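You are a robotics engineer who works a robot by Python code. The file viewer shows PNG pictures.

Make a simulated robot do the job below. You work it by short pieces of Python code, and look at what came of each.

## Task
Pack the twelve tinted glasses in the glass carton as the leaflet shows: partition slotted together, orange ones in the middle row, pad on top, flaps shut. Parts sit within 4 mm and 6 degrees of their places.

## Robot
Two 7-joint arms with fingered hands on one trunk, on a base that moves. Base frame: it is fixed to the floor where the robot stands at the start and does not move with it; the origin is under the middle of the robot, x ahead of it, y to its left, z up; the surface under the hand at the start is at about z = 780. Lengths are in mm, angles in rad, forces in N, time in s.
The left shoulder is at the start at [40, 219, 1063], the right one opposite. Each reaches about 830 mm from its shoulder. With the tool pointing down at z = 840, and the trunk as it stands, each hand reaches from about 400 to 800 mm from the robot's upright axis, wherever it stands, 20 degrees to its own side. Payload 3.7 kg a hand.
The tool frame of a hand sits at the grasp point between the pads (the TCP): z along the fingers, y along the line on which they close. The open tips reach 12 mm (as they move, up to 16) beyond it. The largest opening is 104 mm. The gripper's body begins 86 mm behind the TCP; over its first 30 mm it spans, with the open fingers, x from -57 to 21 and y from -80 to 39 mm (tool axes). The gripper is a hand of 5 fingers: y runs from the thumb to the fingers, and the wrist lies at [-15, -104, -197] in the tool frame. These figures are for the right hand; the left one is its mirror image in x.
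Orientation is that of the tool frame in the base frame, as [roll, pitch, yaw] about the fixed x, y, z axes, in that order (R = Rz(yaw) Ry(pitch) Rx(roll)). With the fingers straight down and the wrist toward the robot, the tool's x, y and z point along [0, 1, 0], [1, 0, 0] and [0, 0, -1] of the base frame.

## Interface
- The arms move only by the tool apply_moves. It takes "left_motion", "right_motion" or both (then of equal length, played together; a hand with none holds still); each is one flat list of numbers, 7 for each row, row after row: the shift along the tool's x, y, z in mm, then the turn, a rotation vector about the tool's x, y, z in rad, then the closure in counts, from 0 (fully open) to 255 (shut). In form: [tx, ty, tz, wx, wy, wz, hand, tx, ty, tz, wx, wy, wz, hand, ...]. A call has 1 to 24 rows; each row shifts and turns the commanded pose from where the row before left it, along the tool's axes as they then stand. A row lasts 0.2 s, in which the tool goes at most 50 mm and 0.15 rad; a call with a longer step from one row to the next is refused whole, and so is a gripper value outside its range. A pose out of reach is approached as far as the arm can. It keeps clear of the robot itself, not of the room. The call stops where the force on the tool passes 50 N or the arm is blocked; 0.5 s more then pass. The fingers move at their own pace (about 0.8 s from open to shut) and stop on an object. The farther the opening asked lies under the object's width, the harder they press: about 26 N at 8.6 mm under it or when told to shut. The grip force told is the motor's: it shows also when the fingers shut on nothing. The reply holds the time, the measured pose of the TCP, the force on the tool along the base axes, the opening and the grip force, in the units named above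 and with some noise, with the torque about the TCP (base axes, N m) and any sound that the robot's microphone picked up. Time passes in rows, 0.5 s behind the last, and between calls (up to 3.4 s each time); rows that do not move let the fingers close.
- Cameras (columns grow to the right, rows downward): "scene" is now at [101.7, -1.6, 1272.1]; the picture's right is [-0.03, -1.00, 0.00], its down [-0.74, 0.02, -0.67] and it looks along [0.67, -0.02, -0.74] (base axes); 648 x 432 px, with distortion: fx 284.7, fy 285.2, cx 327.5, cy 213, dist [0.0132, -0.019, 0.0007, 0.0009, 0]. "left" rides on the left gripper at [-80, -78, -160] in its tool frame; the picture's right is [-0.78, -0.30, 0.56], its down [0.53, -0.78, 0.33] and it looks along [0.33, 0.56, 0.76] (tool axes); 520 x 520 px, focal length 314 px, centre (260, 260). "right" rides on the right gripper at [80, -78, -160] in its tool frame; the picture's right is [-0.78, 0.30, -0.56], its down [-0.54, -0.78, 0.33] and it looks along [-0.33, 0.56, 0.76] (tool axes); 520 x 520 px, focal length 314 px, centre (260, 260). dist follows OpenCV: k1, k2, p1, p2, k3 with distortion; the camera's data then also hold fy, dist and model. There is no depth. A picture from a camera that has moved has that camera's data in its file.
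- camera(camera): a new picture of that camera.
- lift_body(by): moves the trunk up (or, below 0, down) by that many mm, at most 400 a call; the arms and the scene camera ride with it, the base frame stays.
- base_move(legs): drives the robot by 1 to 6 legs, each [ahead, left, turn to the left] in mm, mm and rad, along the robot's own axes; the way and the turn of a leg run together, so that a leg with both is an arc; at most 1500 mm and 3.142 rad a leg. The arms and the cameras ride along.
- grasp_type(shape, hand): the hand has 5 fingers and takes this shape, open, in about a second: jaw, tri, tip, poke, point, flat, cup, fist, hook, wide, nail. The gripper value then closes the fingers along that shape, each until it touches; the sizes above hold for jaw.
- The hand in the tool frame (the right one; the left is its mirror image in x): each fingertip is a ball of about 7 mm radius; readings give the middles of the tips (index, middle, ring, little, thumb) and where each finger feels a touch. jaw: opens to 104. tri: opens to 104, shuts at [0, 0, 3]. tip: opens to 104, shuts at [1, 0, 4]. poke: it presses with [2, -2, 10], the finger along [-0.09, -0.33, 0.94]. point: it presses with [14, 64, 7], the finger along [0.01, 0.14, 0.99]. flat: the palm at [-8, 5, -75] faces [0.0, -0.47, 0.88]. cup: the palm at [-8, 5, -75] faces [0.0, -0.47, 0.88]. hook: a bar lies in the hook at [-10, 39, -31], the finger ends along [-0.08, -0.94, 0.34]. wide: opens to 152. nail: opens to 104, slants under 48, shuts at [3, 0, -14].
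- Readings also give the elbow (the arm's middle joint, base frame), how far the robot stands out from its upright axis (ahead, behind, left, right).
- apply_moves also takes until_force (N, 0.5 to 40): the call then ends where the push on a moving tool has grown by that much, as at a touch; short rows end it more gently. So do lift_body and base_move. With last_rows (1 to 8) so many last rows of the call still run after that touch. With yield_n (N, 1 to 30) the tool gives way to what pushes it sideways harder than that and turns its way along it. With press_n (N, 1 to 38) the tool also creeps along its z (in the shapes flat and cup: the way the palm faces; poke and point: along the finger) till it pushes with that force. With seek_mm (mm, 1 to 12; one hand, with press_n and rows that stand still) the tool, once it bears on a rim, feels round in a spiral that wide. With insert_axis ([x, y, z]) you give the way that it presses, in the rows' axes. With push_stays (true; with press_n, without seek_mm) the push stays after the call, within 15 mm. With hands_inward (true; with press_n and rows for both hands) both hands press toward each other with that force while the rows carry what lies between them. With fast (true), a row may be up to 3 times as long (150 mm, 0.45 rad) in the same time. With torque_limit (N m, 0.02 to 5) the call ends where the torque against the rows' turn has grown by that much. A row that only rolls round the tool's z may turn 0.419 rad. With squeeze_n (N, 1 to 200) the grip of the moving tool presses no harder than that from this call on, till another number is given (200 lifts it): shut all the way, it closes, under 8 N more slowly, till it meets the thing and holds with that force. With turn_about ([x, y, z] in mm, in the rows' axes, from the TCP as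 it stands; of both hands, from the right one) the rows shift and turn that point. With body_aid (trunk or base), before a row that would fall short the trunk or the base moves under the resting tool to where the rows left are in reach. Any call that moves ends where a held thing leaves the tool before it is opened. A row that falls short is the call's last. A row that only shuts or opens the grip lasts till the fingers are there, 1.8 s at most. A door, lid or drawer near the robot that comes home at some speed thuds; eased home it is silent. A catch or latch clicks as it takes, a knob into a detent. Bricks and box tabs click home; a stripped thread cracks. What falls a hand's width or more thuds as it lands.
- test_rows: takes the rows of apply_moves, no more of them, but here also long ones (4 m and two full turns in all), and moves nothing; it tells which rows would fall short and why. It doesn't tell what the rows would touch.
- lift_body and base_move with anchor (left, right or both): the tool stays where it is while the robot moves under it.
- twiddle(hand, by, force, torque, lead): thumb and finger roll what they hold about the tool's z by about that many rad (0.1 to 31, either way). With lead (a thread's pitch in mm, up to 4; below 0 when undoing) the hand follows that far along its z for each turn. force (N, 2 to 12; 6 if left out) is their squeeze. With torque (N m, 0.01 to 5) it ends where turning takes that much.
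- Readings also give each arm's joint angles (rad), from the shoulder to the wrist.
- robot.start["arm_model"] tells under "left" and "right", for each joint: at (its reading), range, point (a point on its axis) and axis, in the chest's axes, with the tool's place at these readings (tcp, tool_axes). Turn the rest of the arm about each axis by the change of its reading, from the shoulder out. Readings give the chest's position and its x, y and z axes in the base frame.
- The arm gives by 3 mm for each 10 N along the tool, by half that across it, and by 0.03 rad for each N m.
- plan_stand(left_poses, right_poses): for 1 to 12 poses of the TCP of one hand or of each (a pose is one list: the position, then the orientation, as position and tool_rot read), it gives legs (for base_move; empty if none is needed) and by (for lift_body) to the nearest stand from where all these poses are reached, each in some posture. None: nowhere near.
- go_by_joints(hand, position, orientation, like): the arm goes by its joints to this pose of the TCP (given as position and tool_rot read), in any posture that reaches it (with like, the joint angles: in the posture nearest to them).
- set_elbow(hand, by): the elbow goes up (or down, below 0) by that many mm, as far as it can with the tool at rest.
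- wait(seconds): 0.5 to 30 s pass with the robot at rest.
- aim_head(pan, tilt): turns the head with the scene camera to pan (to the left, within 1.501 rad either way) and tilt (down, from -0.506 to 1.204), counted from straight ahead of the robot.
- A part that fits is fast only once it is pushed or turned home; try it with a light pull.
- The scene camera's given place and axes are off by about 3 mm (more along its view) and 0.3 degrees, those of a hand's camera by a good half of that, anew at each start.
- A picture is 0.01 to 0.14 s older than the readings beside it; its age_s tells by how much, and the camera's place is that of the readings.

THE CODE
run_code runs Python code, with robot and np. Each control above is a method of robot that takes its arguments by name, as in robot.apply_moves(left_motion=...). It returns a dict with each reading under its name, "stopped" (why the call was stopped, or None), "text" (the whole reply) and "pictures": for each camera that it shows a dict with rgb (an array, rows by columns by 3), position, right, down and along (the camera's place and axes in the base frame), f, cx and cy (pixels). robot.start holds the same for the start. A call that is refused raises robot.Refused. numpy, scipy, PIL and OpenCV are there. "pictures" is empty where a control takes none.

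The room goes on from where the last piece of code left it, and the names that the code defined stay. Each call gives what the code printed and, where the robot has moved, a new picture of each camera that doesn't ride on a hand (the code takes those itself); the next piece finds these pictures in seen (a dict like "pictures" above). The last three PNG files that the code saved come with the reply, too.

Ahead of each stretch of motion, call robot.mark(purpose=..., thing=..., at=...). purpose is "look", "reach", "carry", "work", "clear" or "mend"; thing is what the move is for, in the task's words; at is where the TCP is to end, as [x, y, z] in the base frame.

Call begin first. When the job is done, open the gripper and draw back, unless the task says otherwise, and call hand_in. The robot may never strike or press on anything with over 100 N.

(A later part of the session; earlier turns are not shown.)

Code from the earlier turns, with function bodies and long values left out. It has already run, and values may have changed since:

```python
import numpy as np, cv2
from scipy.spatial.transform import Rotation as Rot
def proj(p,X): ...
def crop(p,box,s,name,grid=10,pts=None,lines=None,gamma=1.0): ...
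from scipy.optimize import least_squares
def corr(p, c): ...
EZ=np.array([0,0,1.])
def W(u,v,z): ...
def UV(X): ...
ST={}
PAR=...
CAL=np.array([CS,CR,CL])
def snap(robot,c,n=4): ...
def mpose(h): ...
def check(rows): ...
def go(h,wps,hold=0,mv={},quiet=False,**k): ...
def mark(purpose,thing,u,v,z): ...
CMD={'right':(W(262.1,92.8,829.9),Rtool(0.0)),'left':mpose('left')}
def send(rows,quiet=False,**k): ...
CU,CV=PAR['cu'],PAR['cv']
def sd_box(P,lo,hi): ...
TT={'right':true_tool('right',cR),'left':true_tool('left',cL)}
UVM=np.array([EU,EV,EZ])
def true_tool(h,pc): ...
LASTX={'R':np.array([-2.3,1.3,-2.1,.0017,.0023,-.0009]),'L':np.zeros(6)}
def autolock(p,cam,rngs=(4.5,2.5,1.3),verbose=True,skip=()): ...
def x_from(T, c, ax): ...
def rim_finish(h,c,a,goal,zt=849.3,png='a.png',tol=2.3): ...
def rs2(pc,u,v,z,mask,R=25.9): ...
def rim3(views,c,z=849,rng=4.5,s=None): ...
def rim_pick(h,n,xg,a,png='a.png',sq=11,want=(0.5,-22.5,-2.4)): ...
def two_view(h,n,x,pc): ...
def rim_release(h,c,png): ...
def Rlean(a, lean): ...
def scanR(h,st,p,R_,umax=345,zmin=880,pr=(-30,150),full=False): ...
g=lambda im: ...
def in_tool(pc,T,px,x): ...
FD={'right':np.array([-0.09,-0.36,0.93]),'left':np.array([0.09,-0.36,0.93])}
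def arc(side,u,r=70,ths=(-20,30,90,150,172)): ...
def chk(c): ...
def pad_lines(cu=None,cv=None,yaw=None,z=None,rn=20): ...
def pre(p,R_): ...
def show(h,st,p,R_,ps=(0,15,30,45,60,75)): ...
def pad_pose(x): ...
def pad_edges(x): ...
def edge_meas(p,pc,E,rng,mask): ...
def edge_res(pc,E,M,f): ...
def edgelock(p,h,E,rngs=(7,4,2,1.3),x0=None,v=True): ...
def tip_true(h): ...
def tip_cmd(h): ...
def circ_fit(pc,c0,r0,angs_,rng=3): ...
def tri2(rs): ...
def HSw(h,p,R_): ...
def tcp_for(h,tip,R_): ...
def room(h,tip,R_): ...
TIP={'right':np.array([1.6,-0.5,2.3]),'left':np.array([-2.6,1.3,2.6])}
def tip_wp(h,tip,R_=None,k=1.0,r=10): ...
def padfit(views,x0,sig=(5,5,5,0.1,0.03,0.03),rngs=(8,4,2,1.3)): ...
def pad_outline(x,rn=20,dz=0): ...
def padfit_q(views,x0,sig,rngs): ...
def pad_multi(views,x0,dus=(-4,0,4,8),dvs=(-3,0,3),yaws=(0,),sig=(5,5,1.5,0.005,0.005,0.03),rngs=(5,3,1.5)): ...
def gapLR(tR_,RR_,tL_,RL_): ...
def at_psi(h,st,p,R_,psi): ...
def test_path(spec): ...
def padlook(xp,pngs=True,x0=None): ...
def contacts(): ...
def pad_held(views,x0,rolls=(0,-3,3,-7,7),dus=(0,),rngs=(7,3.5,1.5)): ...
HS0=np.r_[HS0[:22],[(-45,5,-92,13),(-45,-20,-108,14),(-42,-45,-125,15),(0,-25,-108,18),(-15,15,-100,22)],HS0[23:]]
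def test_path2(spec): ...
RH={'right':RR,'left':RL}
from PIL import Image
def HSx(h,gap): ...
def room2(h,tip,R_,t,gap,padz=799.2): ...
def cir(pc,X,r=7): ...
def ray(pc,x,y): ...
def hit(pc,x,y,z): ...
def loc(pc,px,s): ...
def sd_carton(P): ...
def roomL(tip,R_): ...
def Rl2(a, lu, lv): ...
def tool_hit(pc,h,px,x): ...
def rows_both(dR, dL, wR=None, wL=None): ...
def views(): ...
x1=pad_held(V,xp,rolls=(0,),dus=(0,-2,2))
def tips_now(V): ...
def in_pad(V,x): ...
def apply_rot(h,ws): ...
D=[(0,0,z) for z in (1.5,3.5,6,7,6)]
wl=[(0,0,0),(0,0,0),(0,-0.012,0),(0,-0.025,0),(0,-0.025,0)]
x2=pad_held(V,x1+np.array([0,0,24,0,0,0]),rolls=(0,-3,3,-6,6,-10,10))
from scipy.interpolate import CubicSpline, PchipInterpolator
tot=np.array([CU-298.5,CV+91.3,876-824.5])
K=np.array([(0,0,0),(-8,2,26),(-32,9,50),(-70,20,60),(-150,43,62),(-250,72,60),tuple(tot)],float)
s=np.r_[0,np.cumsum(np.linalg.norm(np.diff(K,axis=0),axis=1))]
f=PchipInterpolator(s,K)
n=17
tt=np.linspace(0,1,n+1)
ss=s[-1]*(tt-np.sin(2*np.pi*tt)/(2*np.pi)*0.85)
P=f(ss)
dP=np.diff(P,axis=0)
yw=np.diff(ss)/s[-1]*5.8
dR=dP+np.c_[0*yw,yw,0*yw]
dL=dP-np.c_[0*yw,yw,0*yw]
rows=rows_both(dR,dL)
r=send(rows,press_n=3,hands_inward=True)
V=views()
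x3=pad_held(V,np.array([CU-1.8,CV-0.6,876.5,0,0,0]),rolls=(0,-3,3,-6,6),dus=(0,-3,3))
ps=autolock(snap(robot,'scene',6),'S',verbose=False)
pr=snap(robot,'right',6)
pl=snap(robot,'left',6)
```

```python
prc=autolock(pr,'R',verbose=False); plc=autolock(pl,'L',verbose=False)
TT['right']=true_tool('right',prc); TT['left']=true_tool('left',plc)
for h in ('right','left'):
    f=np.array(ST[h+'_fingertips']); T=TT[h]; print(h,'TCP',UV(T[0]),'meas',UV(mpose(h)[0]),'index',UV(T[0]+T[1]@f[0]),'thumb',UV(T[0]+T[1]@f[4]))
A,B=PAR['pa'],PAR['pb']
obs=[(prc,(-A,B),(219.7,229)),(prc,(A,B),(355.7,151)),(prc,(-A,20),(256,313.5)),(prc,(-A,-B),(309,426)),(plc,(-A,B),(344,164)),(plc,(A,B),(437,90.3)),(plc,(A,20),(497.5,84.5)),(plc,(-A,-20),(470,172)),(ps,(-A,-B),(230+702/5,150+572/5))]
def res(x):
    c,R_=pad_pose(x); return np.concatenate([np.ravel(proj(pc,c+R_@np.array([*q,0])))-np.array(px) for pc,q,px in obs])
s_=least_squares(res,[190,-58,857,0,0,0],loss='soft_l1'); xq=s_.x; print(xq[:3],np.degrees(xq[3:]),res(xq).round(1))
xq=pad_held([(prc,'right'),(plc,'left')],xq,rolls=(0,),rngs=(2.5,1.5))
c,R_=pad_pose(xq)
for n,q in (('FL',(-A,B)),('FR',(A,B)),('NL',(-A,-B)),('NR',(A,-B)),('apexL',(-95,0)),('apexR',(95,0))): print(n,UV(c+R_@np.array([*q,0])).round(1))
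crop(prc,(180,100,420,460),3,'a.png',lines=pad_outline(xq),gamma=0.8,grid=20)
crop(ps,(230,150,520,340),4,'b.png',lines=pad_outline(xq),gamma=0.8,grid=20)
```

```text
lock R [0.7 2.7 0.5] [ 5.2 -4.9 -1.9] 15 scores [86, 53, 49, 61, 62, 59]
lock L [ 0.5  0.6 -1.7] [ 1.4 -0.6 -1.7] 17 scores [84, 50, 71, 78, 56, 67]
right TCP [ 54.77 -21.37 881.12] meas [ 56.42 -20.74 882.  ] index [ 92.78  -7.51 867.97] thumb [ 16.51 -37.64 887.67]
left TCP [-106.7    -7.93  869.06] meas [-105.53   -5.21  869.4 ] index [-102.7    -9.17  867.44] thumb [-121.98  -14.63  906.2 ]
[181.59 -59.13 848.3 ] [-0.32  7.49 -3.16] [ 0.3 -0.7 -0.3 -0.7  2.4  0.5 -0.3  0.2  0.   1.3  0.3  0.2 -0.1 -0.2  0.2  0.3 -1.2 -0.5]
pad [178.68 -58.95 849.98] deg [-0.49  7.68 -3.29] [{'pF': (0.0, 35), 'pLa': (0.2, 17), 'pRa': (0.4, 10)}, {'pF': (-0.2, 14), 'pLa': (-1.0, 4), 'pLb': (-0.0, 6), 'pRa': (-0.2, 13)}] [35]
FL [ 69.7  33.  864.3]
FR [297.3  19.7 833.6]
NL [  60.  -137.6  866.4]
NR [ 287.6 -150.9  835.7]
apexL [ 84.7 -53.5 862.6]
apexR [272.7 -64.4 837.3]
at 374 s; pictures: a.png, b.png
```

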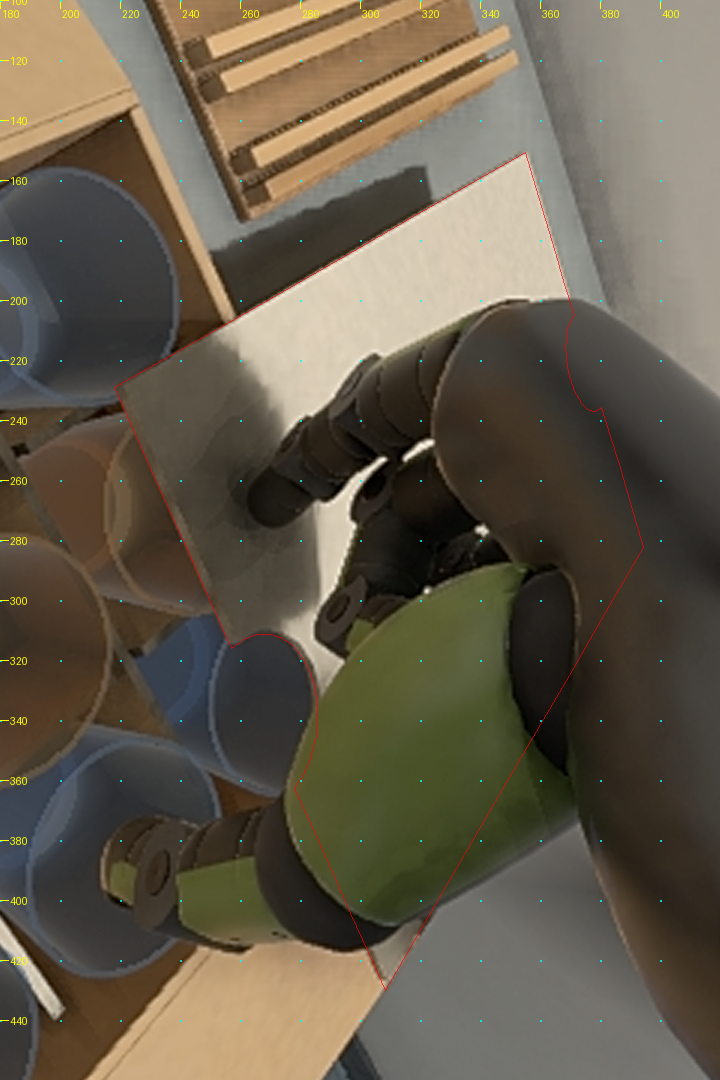

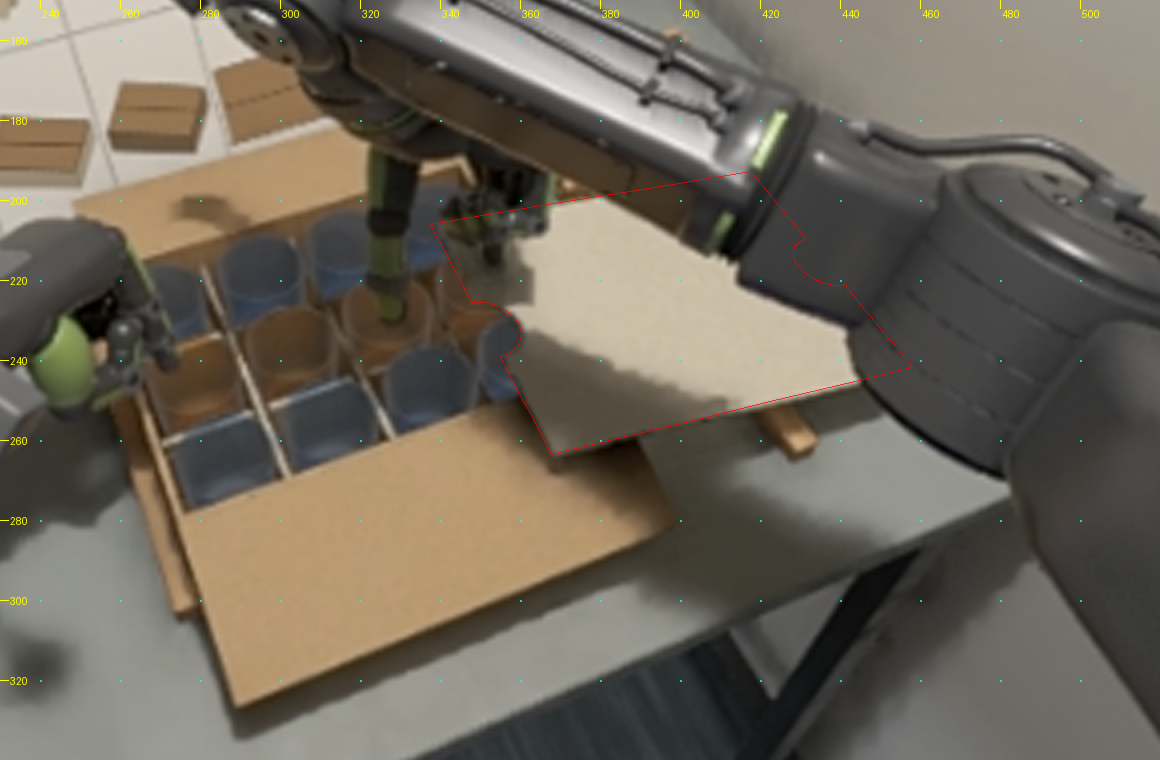

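```python
def hand_world(h,T,gap=None):
    S=HS0.copy() if gap is None else HSx('right',gap)
    if h=='left': S[:,0]*=-1
    S=np.vstack([S,[(S[29,0]*k+S[28,0]*0.0,-78-10*(1-k),-160-15*(1-k),14) for k in (0.4,0.7)]])
    return np.array([UV(T[0]+T[1]@s[:3]) for s in S]),S[:,3]
PRw,rR=hand_world('right',TT['right'],69)
el=UV(ST['right_elbow']); wr=PRw[28]
FA=np.array([wr+(el-wr)*k for k in np.linspace(0.15,1,7)]); PRa=np.vstack([PRw,FA]); rRa=np.r_[rR,[45]*4,[55]*3]
print('right wrist',wr.round(),'cam',PRw[29].round(),'thenar',PRw[21].round())
TIP['left']=np.array([-2.6,0.5,2.6])
cq,Rq=pad_pose(xq)
def evalL(tip,R_):
    P,r_=hand_world('left',(tcp_for('left',tip,R_),R_))
    D=np.linalg.norm(P[:,None]-PRa[None],axis=2)-r_[:,None]-rRa[None]; k=np.unravel_index(D.argmin(),D.shape)
    dc=(sd_carton(P)-r_)[3:].min()
    Q=np.array([Rq.T@(W(*p)-cq) for p in P]); dp=(sd_box(Q,(-115,-85.4,-3),(115,85.4,0))-r_)[3:].min()
    return D.min(),(int(k[0]),int(k[1])),dc,dp
out=[]
for tip in ((80,-92,871),(78,-102,871)):
  for a in range(-70,41,10):
    for lu in range(-50,1,10):
      for lv in range(-40,11,10):
        R_=Rl2(a,lu,lv); d,k,dc,dp=evalL(tip,R_)
        if dc>12 and dp>6: out.append((round(d),k,round(dc),round(dp),tip,a,lu,lv))
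out.sort(key=lambda o:-o[0])
for o in out[:25]: print(o)
print('current R',[evalL(t,RH['left']) for t in ((80,-92,871),(78,-102,871))])
```

```text
right wrist [ -12.  -15. 1094.] cam [ -33.   67. 1031.] thenar [ 29.  -6. 974.]
(41, (12, 18), 25, 10, (78, -102, 871), 0, -30, -40)
(40, (29, 38), 32, 12, (78, -102, 871), 0, -20, -40)
(39, (29, 37), 22, 13, (78, -102, 871), 10, -30, -40)
(38, (12, 18), 29, 8, (78, -102, 871), -10, -30, -40)
(38, (6, 13), 30, 10, (78, -102, 871), -10, -20, -40)
(38, (6, 13), 30, 11, (78, -102, 871), -10, -10, -40)
(37, (6, 13), 29, 8, (78, -102, 871), -30, -10, -40)
(37, (9, 13), 29, 10, (78, -102, 871), -30, 0, -40)
(37, (6, 13), 28, 8, (78, -102, 871), -20, -20, -40)
(37, (6, 13), 29, 9, (78, -102, 871), -20, -10, -40)
(37, (6, 13), 30, 10, (78, -102, 871), -20, 0, -40)
(37, (6, 13), 30, 11, (78, -102, 871), -10, 0, -40)
(36, (9, 18), 12, 11, (78, -102, 871), 10, -40, -40)
(35, (9, 13), 28, 7, (78, -102, 871), -40, -10, -40)
(35, (9, 13), 30, 9, (78, -102, 871), -40, 0, -40)
(34, (9, 18), 20, 13, (80, -92, 871), 10, -30, -40)
(33, (12, 14), 28, 7, (78, -102, 871), -50, -10, -40)
(33, (12, 13), 30, 10, (78, -102, 871), -50, 0, -40)
(33, (12, 18), 16, 8, (78, -102, 871), 0, -40, -40)
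(33, (29, 38), 31, 12, (78, -102, 871), 0, 0, -40)
(32, (12, 14), 16, 7, (78, -102, 871), -60, -40, -40)
(32, (12, 18), 29, 14, (78, -102, 871), -10, -30, -30)
(32, (6, 13), 36, 16, (78, -102, 871), -10, -20, -30)
(32, (9, 18), 14, 17, (78, -102, 871), 10, -40, -30)
(31, (12, 18), 23, 10, (80, -92, 871), 0, -30, -40)
current R [(np.float64(3.583744581414088), (15, 14), np.float64(35.65558569840039), np.float64(24.316371811364384)), (np.float64(10.240878404828642), (17, 19), np.float64(35.65558569840039), np.float64(24.235528220569606))]
at 374 s; pictures: none, as the robot has not moved
```

```python
Q=(79,-99)
def padz(u,v,x=None):
    c,R_=pad_pose(xq if x is None else x); n=R_[:,2]; X=W(u,v,0); return c[2]-((X-c)[0]*n[0]+(X-c)[1]*n[1])/n[2]
print('pad z at Q',padz(*Q),'at right tip',padz(92.8,-7.5))
tL0=tip_true('left'); print(tL0)
for a,lu,lv in ((-42,-26,-15),(-35,-25,-22),(-30,-25,-28),(-20,-25,-28),(-42,-20,-28)):
    R_=Rl2(a,lu,lv); d=UVM@R_@FD['left']
    t=TIP['left']
    print(a,lu,lv,'slant',np.degrees(np.arctan2(d[:2],-d[2])).round(),[ (round(e[0]),e[1],round(e[2]),round(e[3])) for e in (evalL(p,R_) for p in ((-60,-85,886),(0,-118,888),(50,-115,886),(79,-100,880),(79,-99,871)))],
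      test_path2({'left':[((-60,-85,886),R_,t),((0,-118,888),R_,t),((50,-115,886),R_,t),((79,-99,871),R_,t),((-30,-95,865),R_,t),((-34,-55,848),R_,t),((CU-102,CV,868),R_,t),((CU-102,CV,842),R_,t)]})[:200])
```

```text
pad z at Q 863.6286896463489 at right tip 861.3315096260285
[-103.52   -9.28  867.71]
-42 -26 -15 slant [8. 3.] [(72, (6, 19), 47, 132), (54, (9, 19), 57, 81), (32, (12, 19), 54, 43), (15, (9, 13), 45, 26), (17, (9, 13), 36, 17)] every row is in reach
-35 -25 -22 slant [8. 8.] [(75, (0, 18), 45, 132), (59, (6, 19), 55, 79), (40, (12, 19), 53, 40), (21, (6, 13), 43, 24), (22, (6, 13), 34, 15)] every row is in reach
-30 -25 -28 slant [ 9. 12.] [(75, (0, 18), 43, 132), (64, (6, 19), 53, 77), (47, (12, 19), 50, 37), (25, (6, 13), 41, 21), (26, (6, 13), 32, 12)] every row is in reach
-20 -25 -28 slant [12. 10.] [(75, (0, 18), 45, 129), (64, (6, 19), 55, 75), (50, (9, 19), 52, 37), (25, (6, 13), 43, 23), (26, (6, 13), 34, 14)] every row is in reach
-42 -20 -28 slant [ 2. 16.] [(74, (6, 19), 43, 127), (64, (9, 19), 53, 77), (45, (26, 34), 50, 38), (22, (9, 13), 41, 21), (22, (9, 13), 32, 12)] every row is in reach
at 374 s; pictures: scene
```

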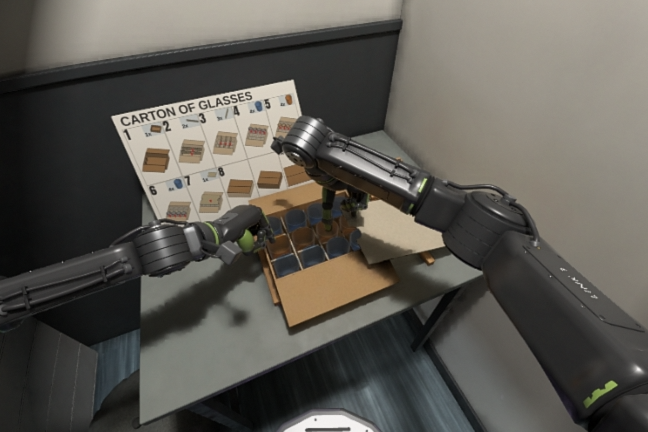

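```python
RL=Rl2(-35,-26,-20); RH['left']=RL
CMD['left']=mpose('left'); CMD['right']=mpose('right')
R0=CMD['left'][1]; Rm=Rot.from_rotvec(0.6*Rot.from_matrix(RL@R0.T).as_rotvec()).as_matrix()@R0
wps=[tip_wp('left',(-70,-70,888),Rm,r=30),tip_wp('left',(10,-118,889),RL,r=40),tip_wp('left',(79,-100,880),RL)]
mark('mend','pad',*UV(wps[-1]['p']))
r=go('left',wps,vmax=110,wmax=0.4)
print(r.get('right_touch'),r.get('left_touch'))
ps=autolock(snap(robot,'scene',4),'S',verbose=False)
prc=autolock(snap(robot,'right',4),'R',verbose=False); pl=snap(robot,'left',4); plc=autolock(pl,'L',verbose=False)
TT['right']=true_tool('right',prc); TT['left']=true_tool('left',plc)
print(tip_true('left'),tip_cmd('left'))
xq=pad_held([(prc,'right'),(plc,'left')],xq,rolls=(0,),rngs=(4,2.5,1.5))
crop(plc,(0,0,520,520),2,'a.png',lines=pad_outline(xq),gamma=0.7,grid=40)
crop(prc,(0,0,520,520),2,'b.png',lines=pad_outline(xq),gamma=0.7,grid=40)
```

```text
stopped:  | t 376.3
  left uv [ 77.78 -98.38 880.4 ] err [ 0.93 -1.67 -1.51] mrad [-3.27  2.61 -7.81] F [-0.59  0.55 -0.8 ] gap 0.0 ff 0.1 elb [-349. -137.  941.]
  >> right_touch: [[3.8, 46.0, 11.4], -, -, -, -]
[[3.8, 46.0, 11.4], None, None, None, None] None
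lock S [-0.   0.6 -1. ] [-1.  -0.7 -1.1] 17
lock R [-0.6  2.2  0.7] [-5.4  5.3 -3.9] 15 scores [68, 58, 38, 37, 53, 91, 49, 52, 71, 57]
lock L [ 1.6  0.6 -0.4] [-3.7 -2.  -7. ] 10 scores [35, 34, 21, 22, 31, 34]
[  80.56 -101.1   877.03] [ 80.17 -97.28 880.34]
pad [180.68 -58.77 848.96] deg [ 0.11  6.97 -2.42] [{'pF': (-0.2, 18), 'pLa': (0.1, 20), 'pRa': (1.2, 11)}, {'pF': (0.0, 25), 'pN': (-0.0, 54), 'pLb': (-0.1, 6), 'pRa': (-0.2, 10), 'pRb': (-0.0, 17)}] [39]
at 376 s; pictures: scene, a.png, b.png
```

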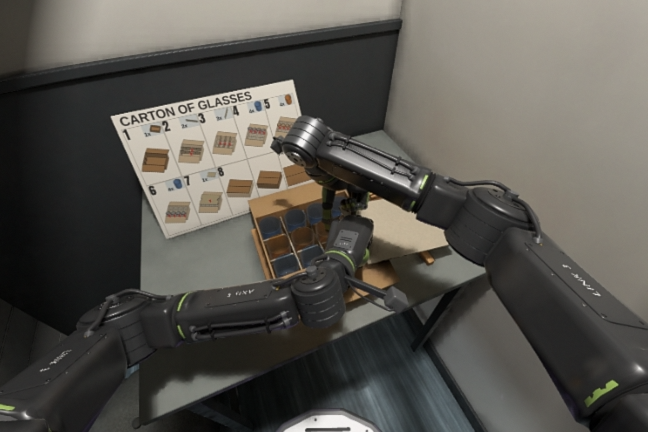

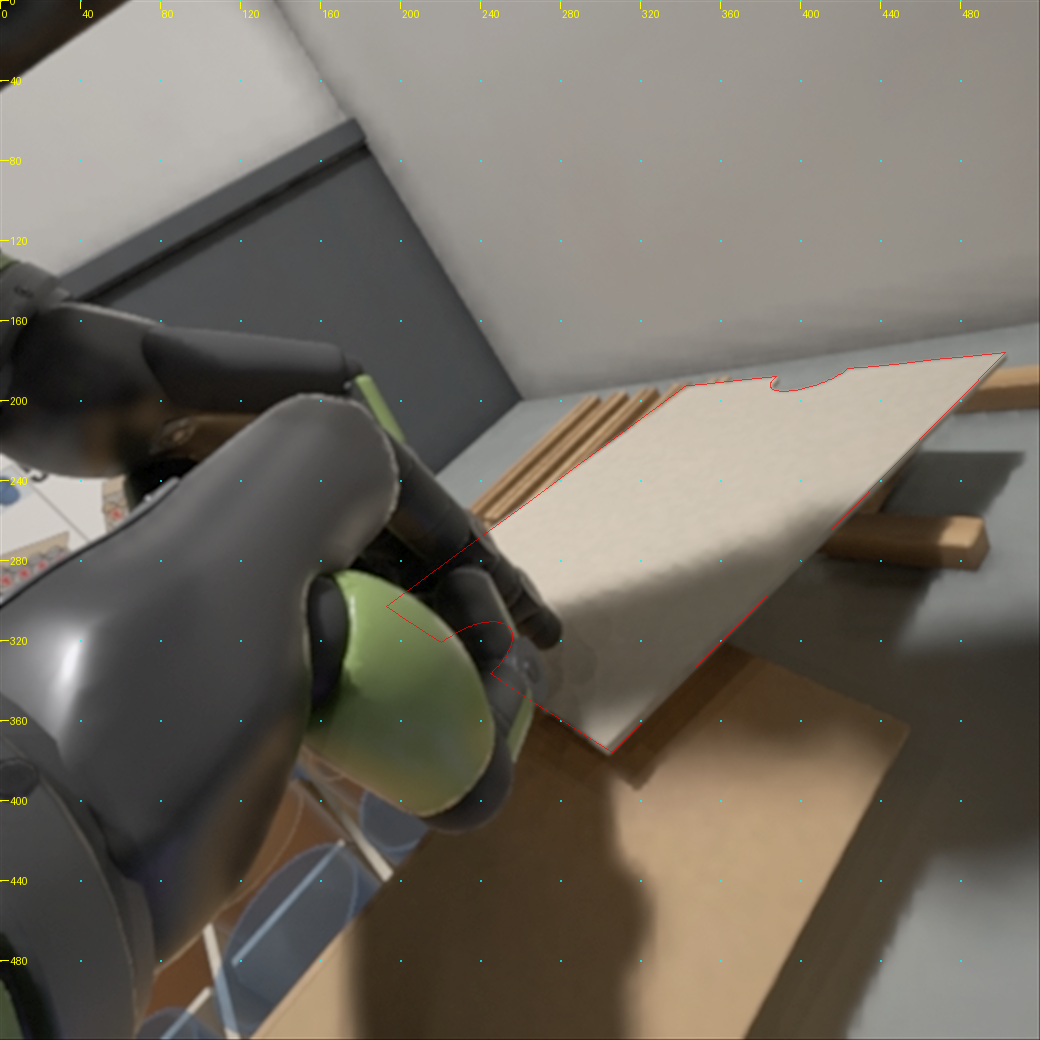

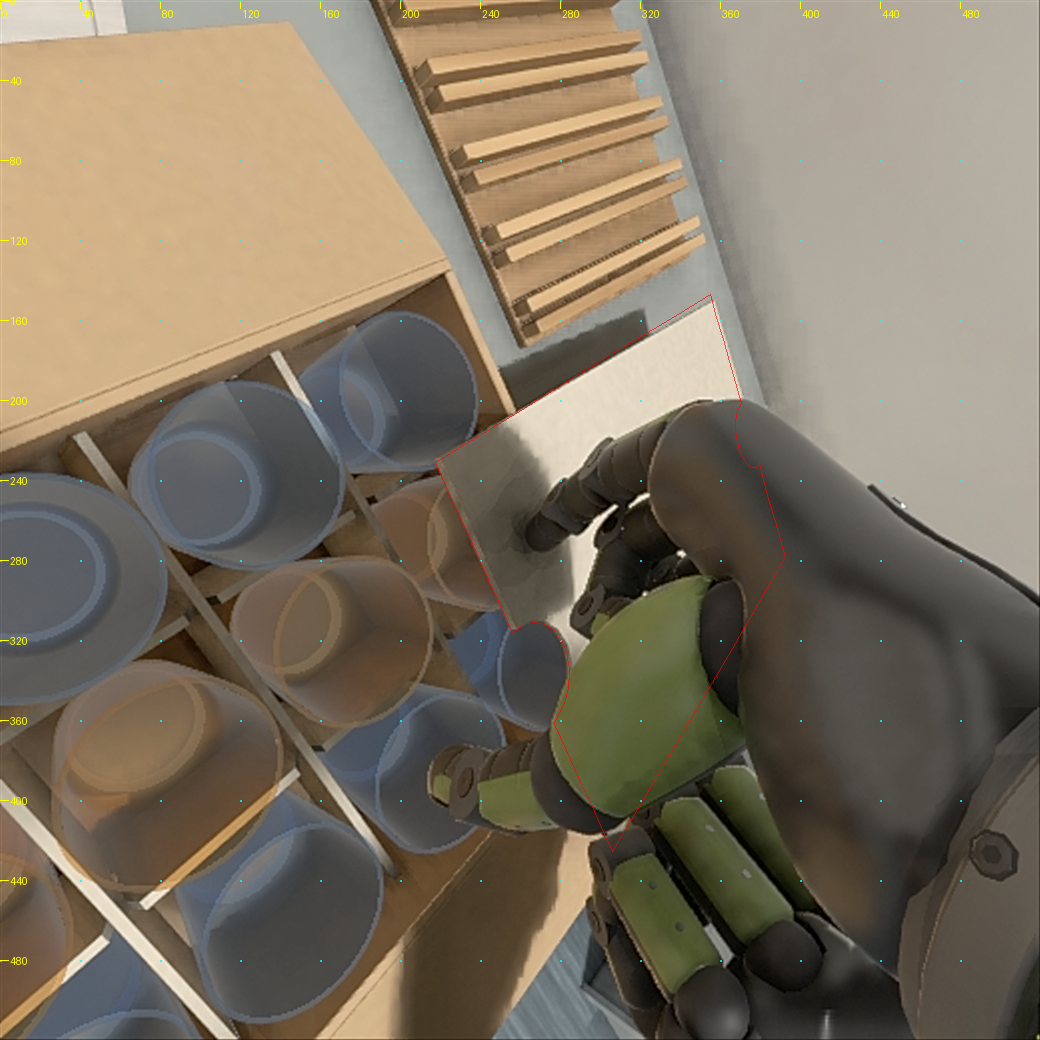

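```python
xq=np.array([179.6,-59,849.6,np.radians(-0.2),np.radians(7.4),np.radians(-3.0)])
plc=edgelock(pl,'left',pad_edges(xq),rngs=(4,2.5,1.5)); print(tip_true('left'),padz(80,-93))
w=tip_wp('left',(79,-92,867.5))
mark('mend','pad',*UV(w['p']))
r=go('left',[w],vmax=12,mv=dict(until_force=2.0))
print(r.get('right_touch'),r.get('left_touch'),r['left_fingertips'][0])
prc=autolock(snap(robot,'right',4),'R',verbose=False); TT['right']=true_tool('right',prc)
plc=corr(snap(robot,'left',4),CAL[2]+LASTX['L'])
xq2=pad_held([(prc,'right'),(plc,'left')],xq+np.array([0,0,3,0,-0.05,0]),rolls=(0,),rngs=(6,3,1.5))
in_pad([(prc,'right'),(plc,'left')],xq2)
crop(plc,(160,140,520,420),3,'a.png',lines=pad_outline(xq2),gamma=0.7,grid=40)
crop(prc,(180,100,420,460),3,'b.png',lines=pad_outline(xq2),gamma=0.7,grid=40)
```

```text
lock L [-0.2  1.1 -0.8] [-2.7  2.6 -2.9] {'pF': (0.2, 26), 'pN': (0.2, 52), 'pLb': (-0.1, 6), 'pRa': (0.0, 10), 'pRb': (-0.0, 17)} [30, 30]
[  79.45 -100.83  877.42] 862.5426080457243
stopped:  | t 377.2
  left uv [ 78.31 -90.17 869.4 ] err [ 1.91 -2.27 -2.58] mrad [-3.27  2.61 -7.81] F [-0.51  0.43  0.5 ] gap 0.0 ff 0.1 elb [-354. -136.  936.]
  >> left_touch: [[-1.1, -3.3, 8.0], -, -, -, -]
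None [[-1.1, -3.3, 8.0], None, None, None, None] [-3.0, 1.0, 3.2]
lock R [-0.6  2.2  0.8] [-5.5  5.7 -3.9] 15 scores [68, 91, 51, 53, 64, 56]
pad [181.67 -60.25 849.4 ] deg [-0.62  5.52 -3.8 ] [{'pF': (0.1, 36), 'pLa': (-0.1, 20)}, {'pF': (-0.2, 18), 'pN': (0.1, 40), 'pLb': (0.0, 5), 'pRa': (0.2, 7)}] [33]
  right in pad frame: index [-94.8  46.3  10.2] thumb [-168.7   11.2   22.6]
  left in pad frame: index [-99.5 -38.2   8. ] thumb [-120.5  -57.9   40.7]
at 377 s; pictures: scene, a.png, b.png
```

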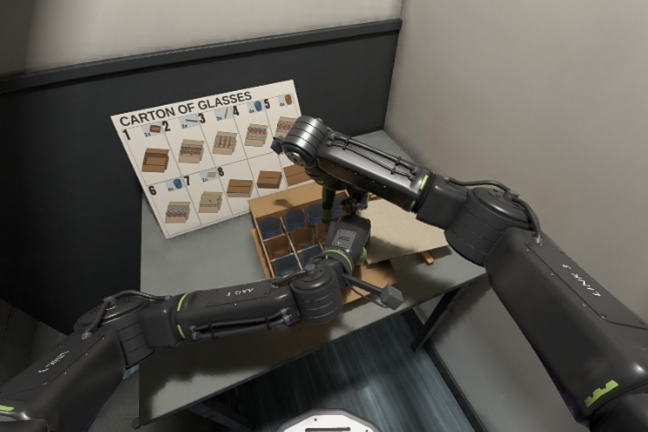

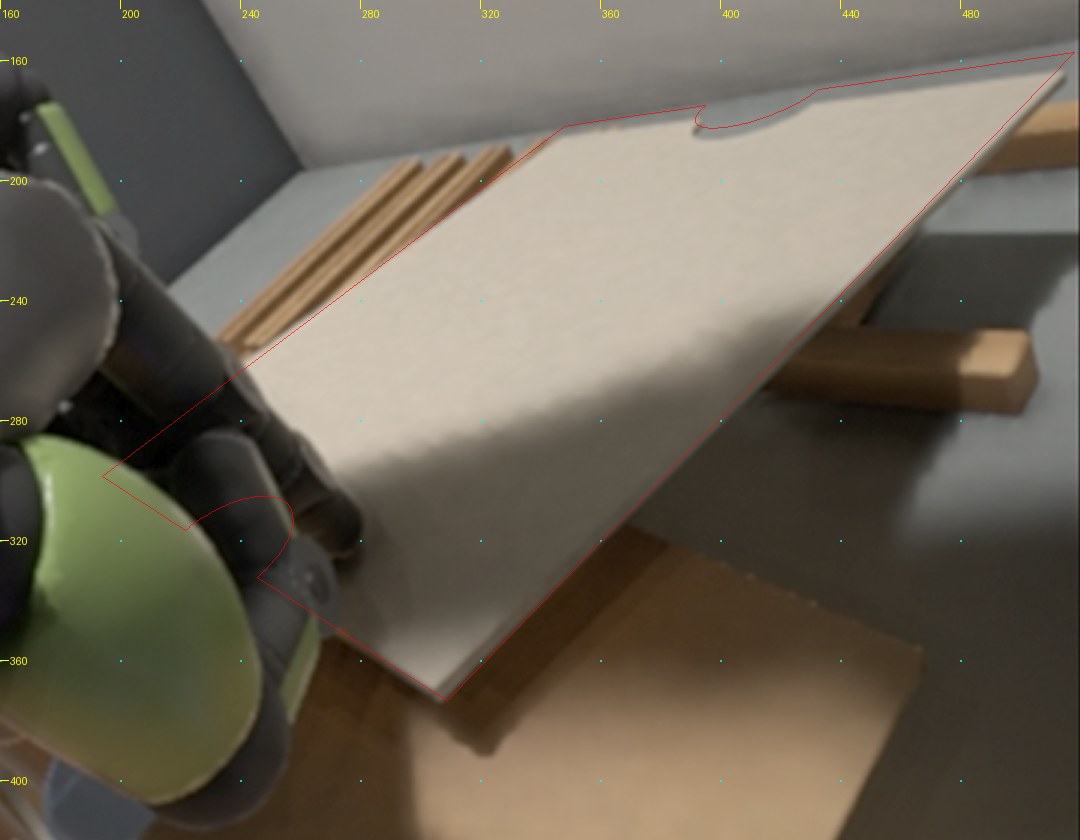

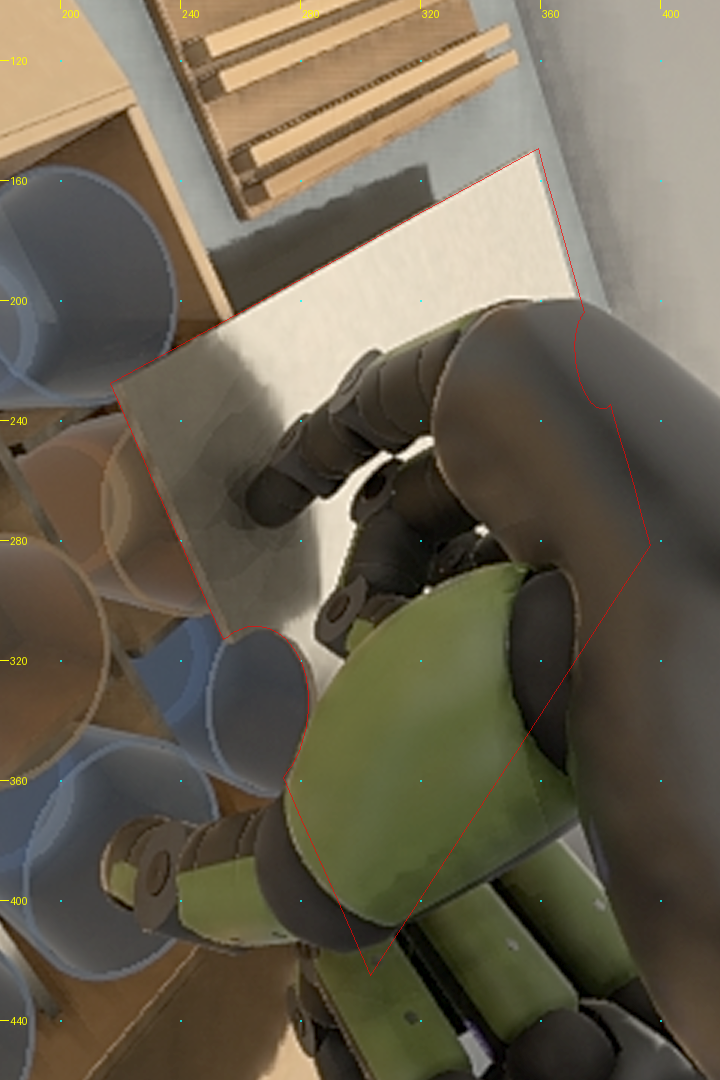

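```python
xq=np.array([180,-59,851.2,0,np.radians(5.5),np.radians(-3.0)])
TIP['right']=np.array([-0.6,41.5,4.4]); RR=Rl2(-65,11.5,18); RH['right']=RR
CMD['right']=mpose('right')
TT['left']=true_tool('left',plc)
PLw,rL=hand_world('left',TT['left'])
pts=[(93,-7.5,868),(100,8,888),(175,0,895),(284.5,-65,858)]
for a,b in zip(pts[:-1],pts[1:]):
    for k in (0.33,0.66,1):
        p=np.array(a)+k*(np.array(b)-a); P,r_=hand_world('right',(tcp_for('right',p,RR),RR),69)
        print(round((np.linalg.norm(P[:,None]-PLw[None],axis=2)-r_[:,None]-rL[None]).min()),end=' ')
wps=[tip_wp('right',pts[1],CMD['right'][1],r=15),tip_wp('right',pts[2],r=40),tip_wp('right',pts[3])]
mark('mend','pad',*UV(wps[-1]['p']))
r=go('right',wps,vmax=110,wmax=0.3)
print(r.get('right_touch'),r.get('left_touch'))
ps=autolock(snap(robot,'scene',4),'S',verbose=False)
prc=autolock(snap(robot,'right',4),'R',verbose=False); TT['right']=true_tool('right',prc); print(tip_true('right'),tip_cmd('right'))
plc=corr(snap(robot,'left',4),CAL[2]+LASTX['L'])
crop(plc,(160,100,520,420),3,'a.png',lines=pad_outline(xq),gamma=0.7,grid=40)
crop(prc,(0,0,520,520),2,'b.png',lines=pad_outline(xq),gamma=0.7,grid=40)
```

```text
15 18 23 23 28 36 50 83 117 stopped:  | t 379.3
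  right uv [250.59 -76.41 875.4 ] err [ 1.88 -0.41  1.8 ] mrad [-3.12  2.64  0.23] F [0.26 0.25 0.1 ] gap 66.7 ff 0.1 elb [ 299. -343. 1100.]
  >> left_touch: [[-1.2, -3.8, 8.7], -, -, -, -]
None [[-1.2, -3.8, 8.7], None, None, None, None]
lock S [-0.1  0.5 -1. ] [-1.  -0.7 -0.7] 19
lock R [0. 0. 0.] [0. 0. 0.] 0 scores [0, 0, 0, 0, 0, 0]
[285.57 -61.65 855.88] [284.93 -63.5  857.07]
at 379 s; pictures: scene, a.png, b.png
```

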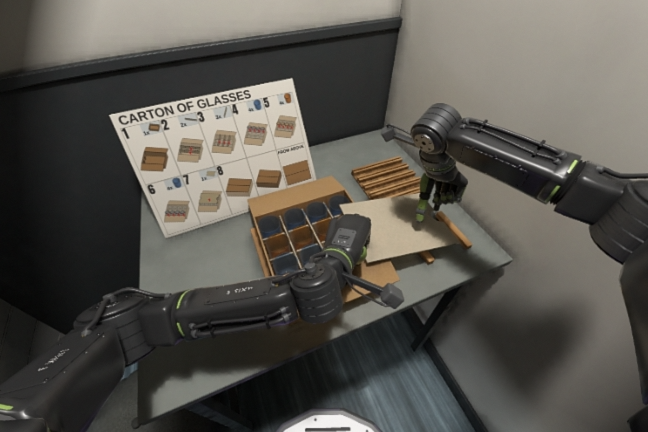

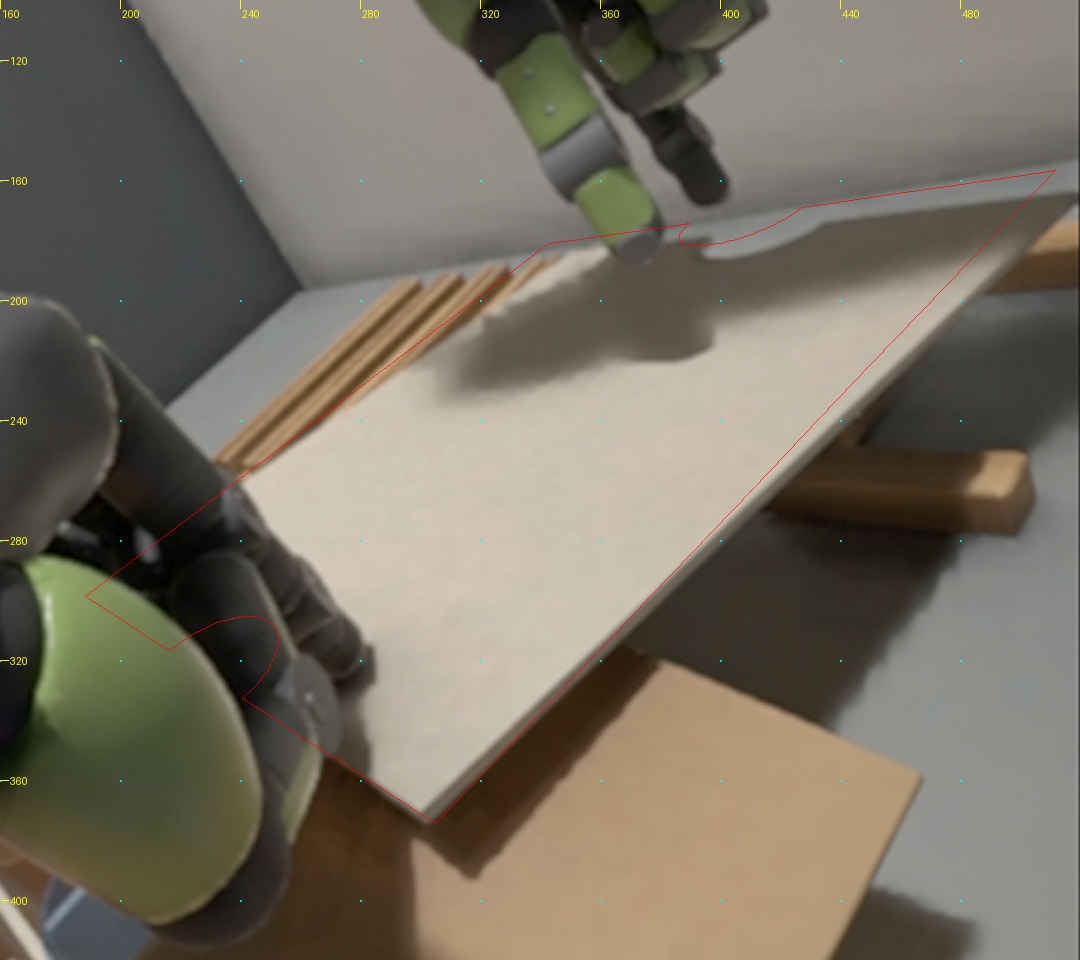

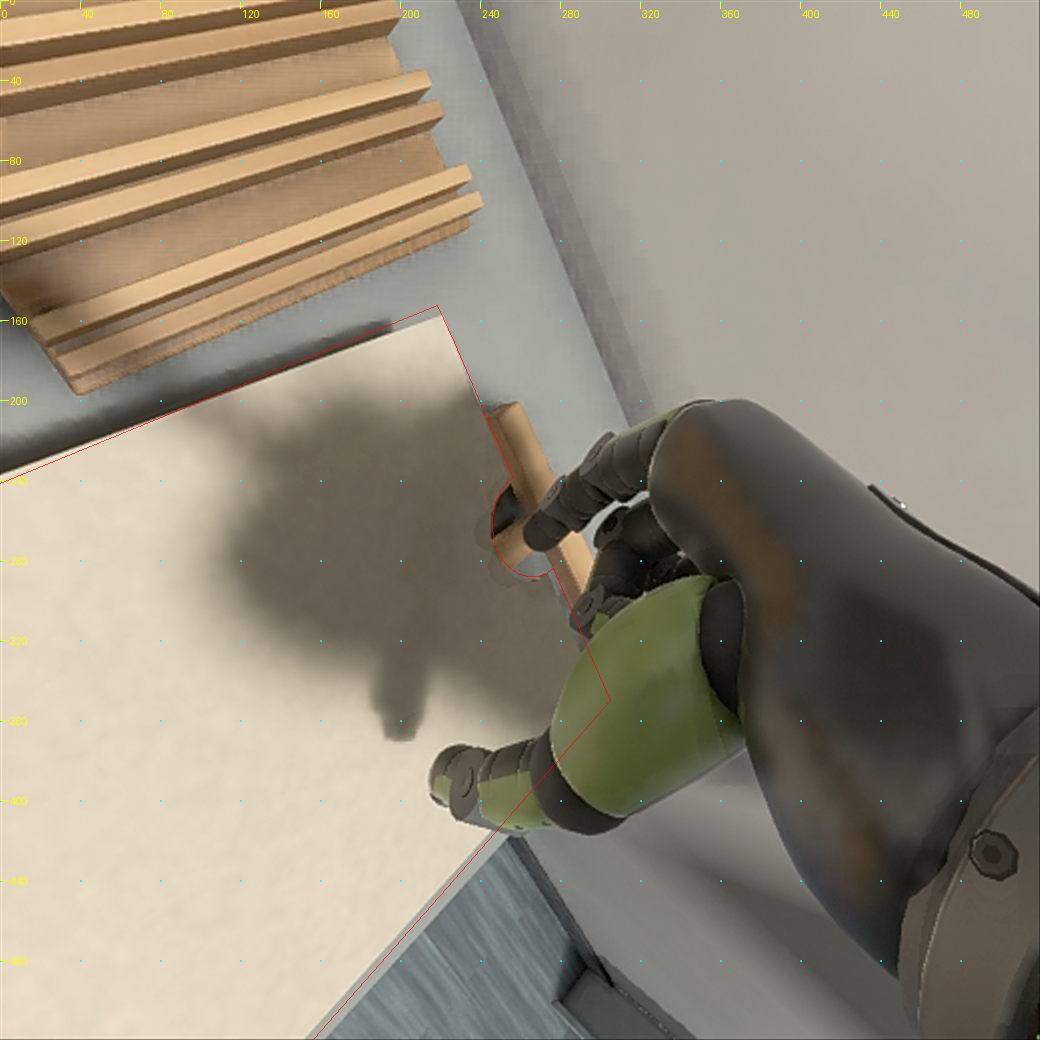

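```python
pr=snap(robot,'right',4); pl=snap(robot,'left',4)
LASTX['R']=np.array([-1.2,2.3,-1.0,0,0,-0.001])
prc=corr(pr,CAL[1]+LASTX['R']); plc=corr(pl,CAL[2]+LASTX['L'])
xa=pad_held([(plc,'left')],np.array([180,-61,849.5,0,np.radians(7),np.radians(-4)]),rolls=(0,),rngs=(6,3,1.5))
xb=pad_held([(prc,'right')],np.array([180,-61,849.5,0,np.radians(7),np.radians(-4)]),rolls=(0,),rngs=(6,3,1.5))
xc=pad_held([(ps,'scene')],np.array([180,-61,849.5,0,np.radians(7),np.radians(-4)]),rolls=(0,),rngs=(4,2,1.2))
xq=pad_held([(ps,'scene'),(prc,'right'),(plc,'left')],xa,rolls=(0,),rngs=(4,2.5,1.5))
for x in (xa,xb,xc,xq):
    c,R_=pad_pose(x); print('apexR',UV(c+R_@np.array([95,0,0])).round(1),'top at rim',padz(116.3,-60,x).round(1))
in_pad([(prc,'right'),(plc,'left')],xq)
crop(plc,(160,100,520,420),3,'a.png',lines=pad_outline(xq),gamma=0.7,grid=40)
crop(prc,(100,120,360,440),3,'b.png',lines=pad_outline(xq),gamma=0.7,grid=40)
```

```text
pad [178.29 -69.93 855.43] deg [-2.25  7.35 -4.68] [{'pF': (0.0, 28), 'pN': (0.0, 50), 'pLb': (0.0, 5), 'pRa': (0.0, 4), 'pRb': (0.1, 17)}] [37]
pad [179.25 -59.12 848.77] deg [-0.66  7.05 -4.93] [{'pF': (-0.0, 35), 'pN': (-0.0, 20), 'pRa': (0.0, 17)}] [27]
pad [181.13 -59.57 849.76] deg [-0.12  7.99 -3.42] [{'pF': (0.1, 15), 'pN': (0.0, 19), 'pLb': (-0.1, 3), 'pRb': (-0.1, 3)}] [18]
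pad [176.62 -71.4  856.84] deg [-2.42  7.81 -4.1 ] [{}, {'pN': (-0.4, 6), 'pRa': (-0.3, 15)}, {'pF': (-0.0, 28), 'pN': (0.0, 50), 'pLb': (0.0, 5), 'pRa': (0.4, 6), 'pRb': (0.1, 17)}] [38]
apexR [272.2 -77.9 843.4] top at rim 863.2
apexR [273.2 -67.3 837.2] top at rim 856.6
apexR [275.  -65.2 836.6] top at rim 858.9
apexR [270.5 -78.4 844.1] top at rim 864.8
  right in pad frame: index [103.5  16.3  14. ] thumb [ 29.8 -17.8  29.7]
  left in pad frame: index [-94.5 -28.4  -5.4] thumb [-115.   -48.5   27. ]
at 379 s; pictures: a.png, b.png
```

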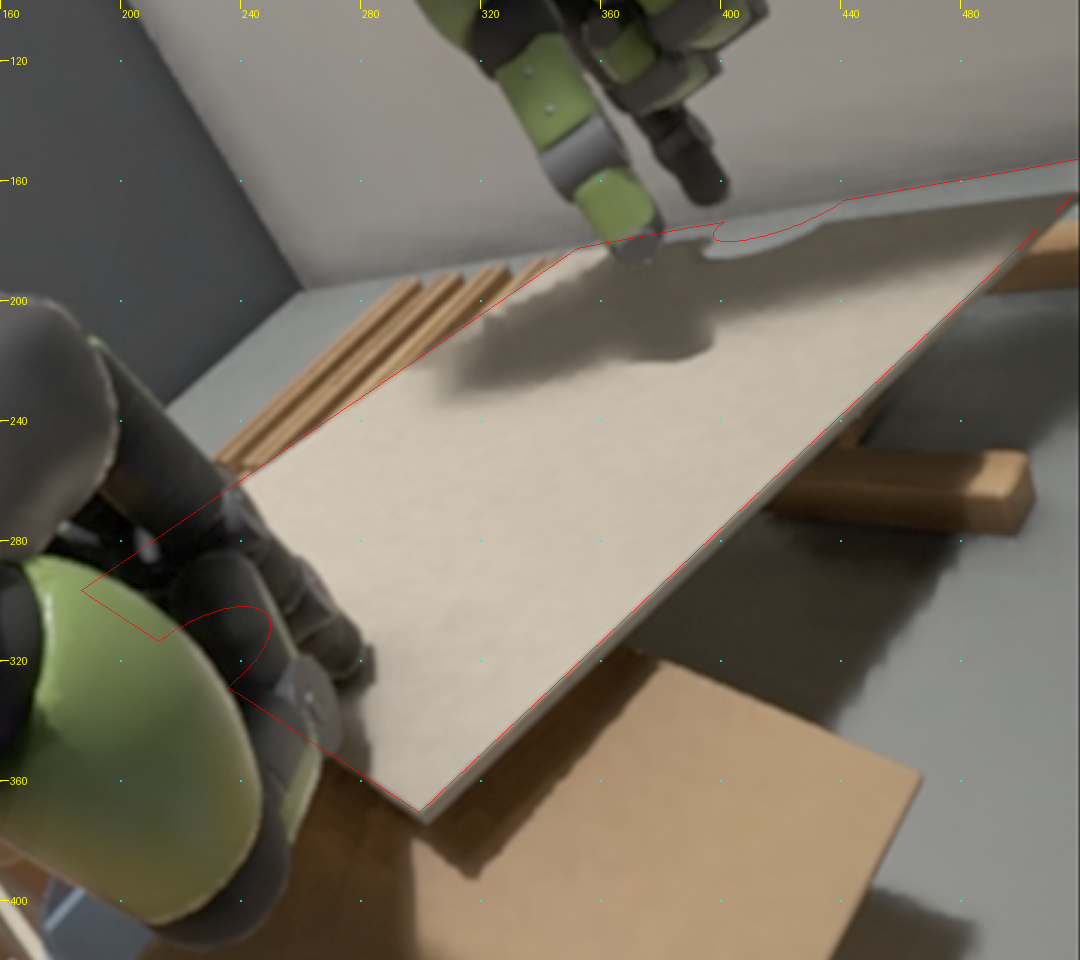

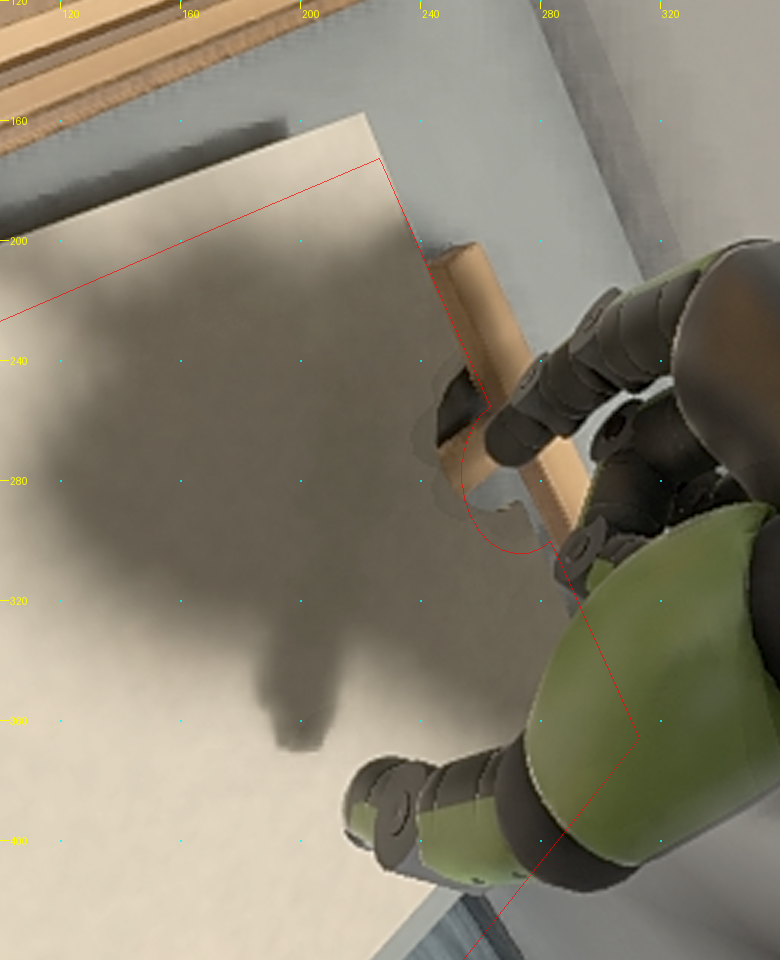

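```python
xq=xb.copy(); TT['right']=true_tool('right',prc); print(tip_true('right'))
w1=tip_wp('right',(284,-69,838),r=5); w2=tip_wp('right',(281,-69,831))
mark('mend','pad',*UV(w2['p']))
r=go('right',[w1,w2],vmax=25,mv=dict(until_force=2.0))
print(r.get('right_touch'),r.get('left_touch'),r['right_fingertips'][0])
prc=corr(snap(robot,'right',4),CAL[1]+LASTX['R'])
xb=pad_held([(prc,'right')],xq,rolls=(0,),rngs=(6,3,1.5)); in_pad([(prc,'right')],xb); TT['right']=true_tool('right',prc); print(tip_true('right'))
crop(prc,(100,120,360,440),3,'b.png',lines=pad_outline(xb),gamma=0.7,grid=40)
```

```text
[283.03 -62.75 856.07]
stopped:  | t 381.1
  right uv [246.82 -80.96 848.6 ] err [0.19 1.31 0.18] mrad [-3.12  2.64  0.23] F [-1.02  0.45  0.7 ] gap 66.7 ff 0.1 elb [ 296. -351. 1093.]
  >> left_touch: [[-1.1, -1.7, 8.8], -, -, -, -]
None [[-1.1, -1.7, 8.8], None, None, None, None] [0.3, 40.7, 4.5]
pad [177.2  -61.02 851.59] deg [ 0.07  6.36 -5.17] [{'pF': (0.0, 34), 'pN': (-0.0, 17), 'pRa': (0.0, 16)}] [26]
  right in pad frame: index [104.5   1.2  -8.9] thumb [ 31.8 -33.4  10.2]
[280.82 -69.65 831.2 ]
at 381 s; pictures: scene, b.png
```

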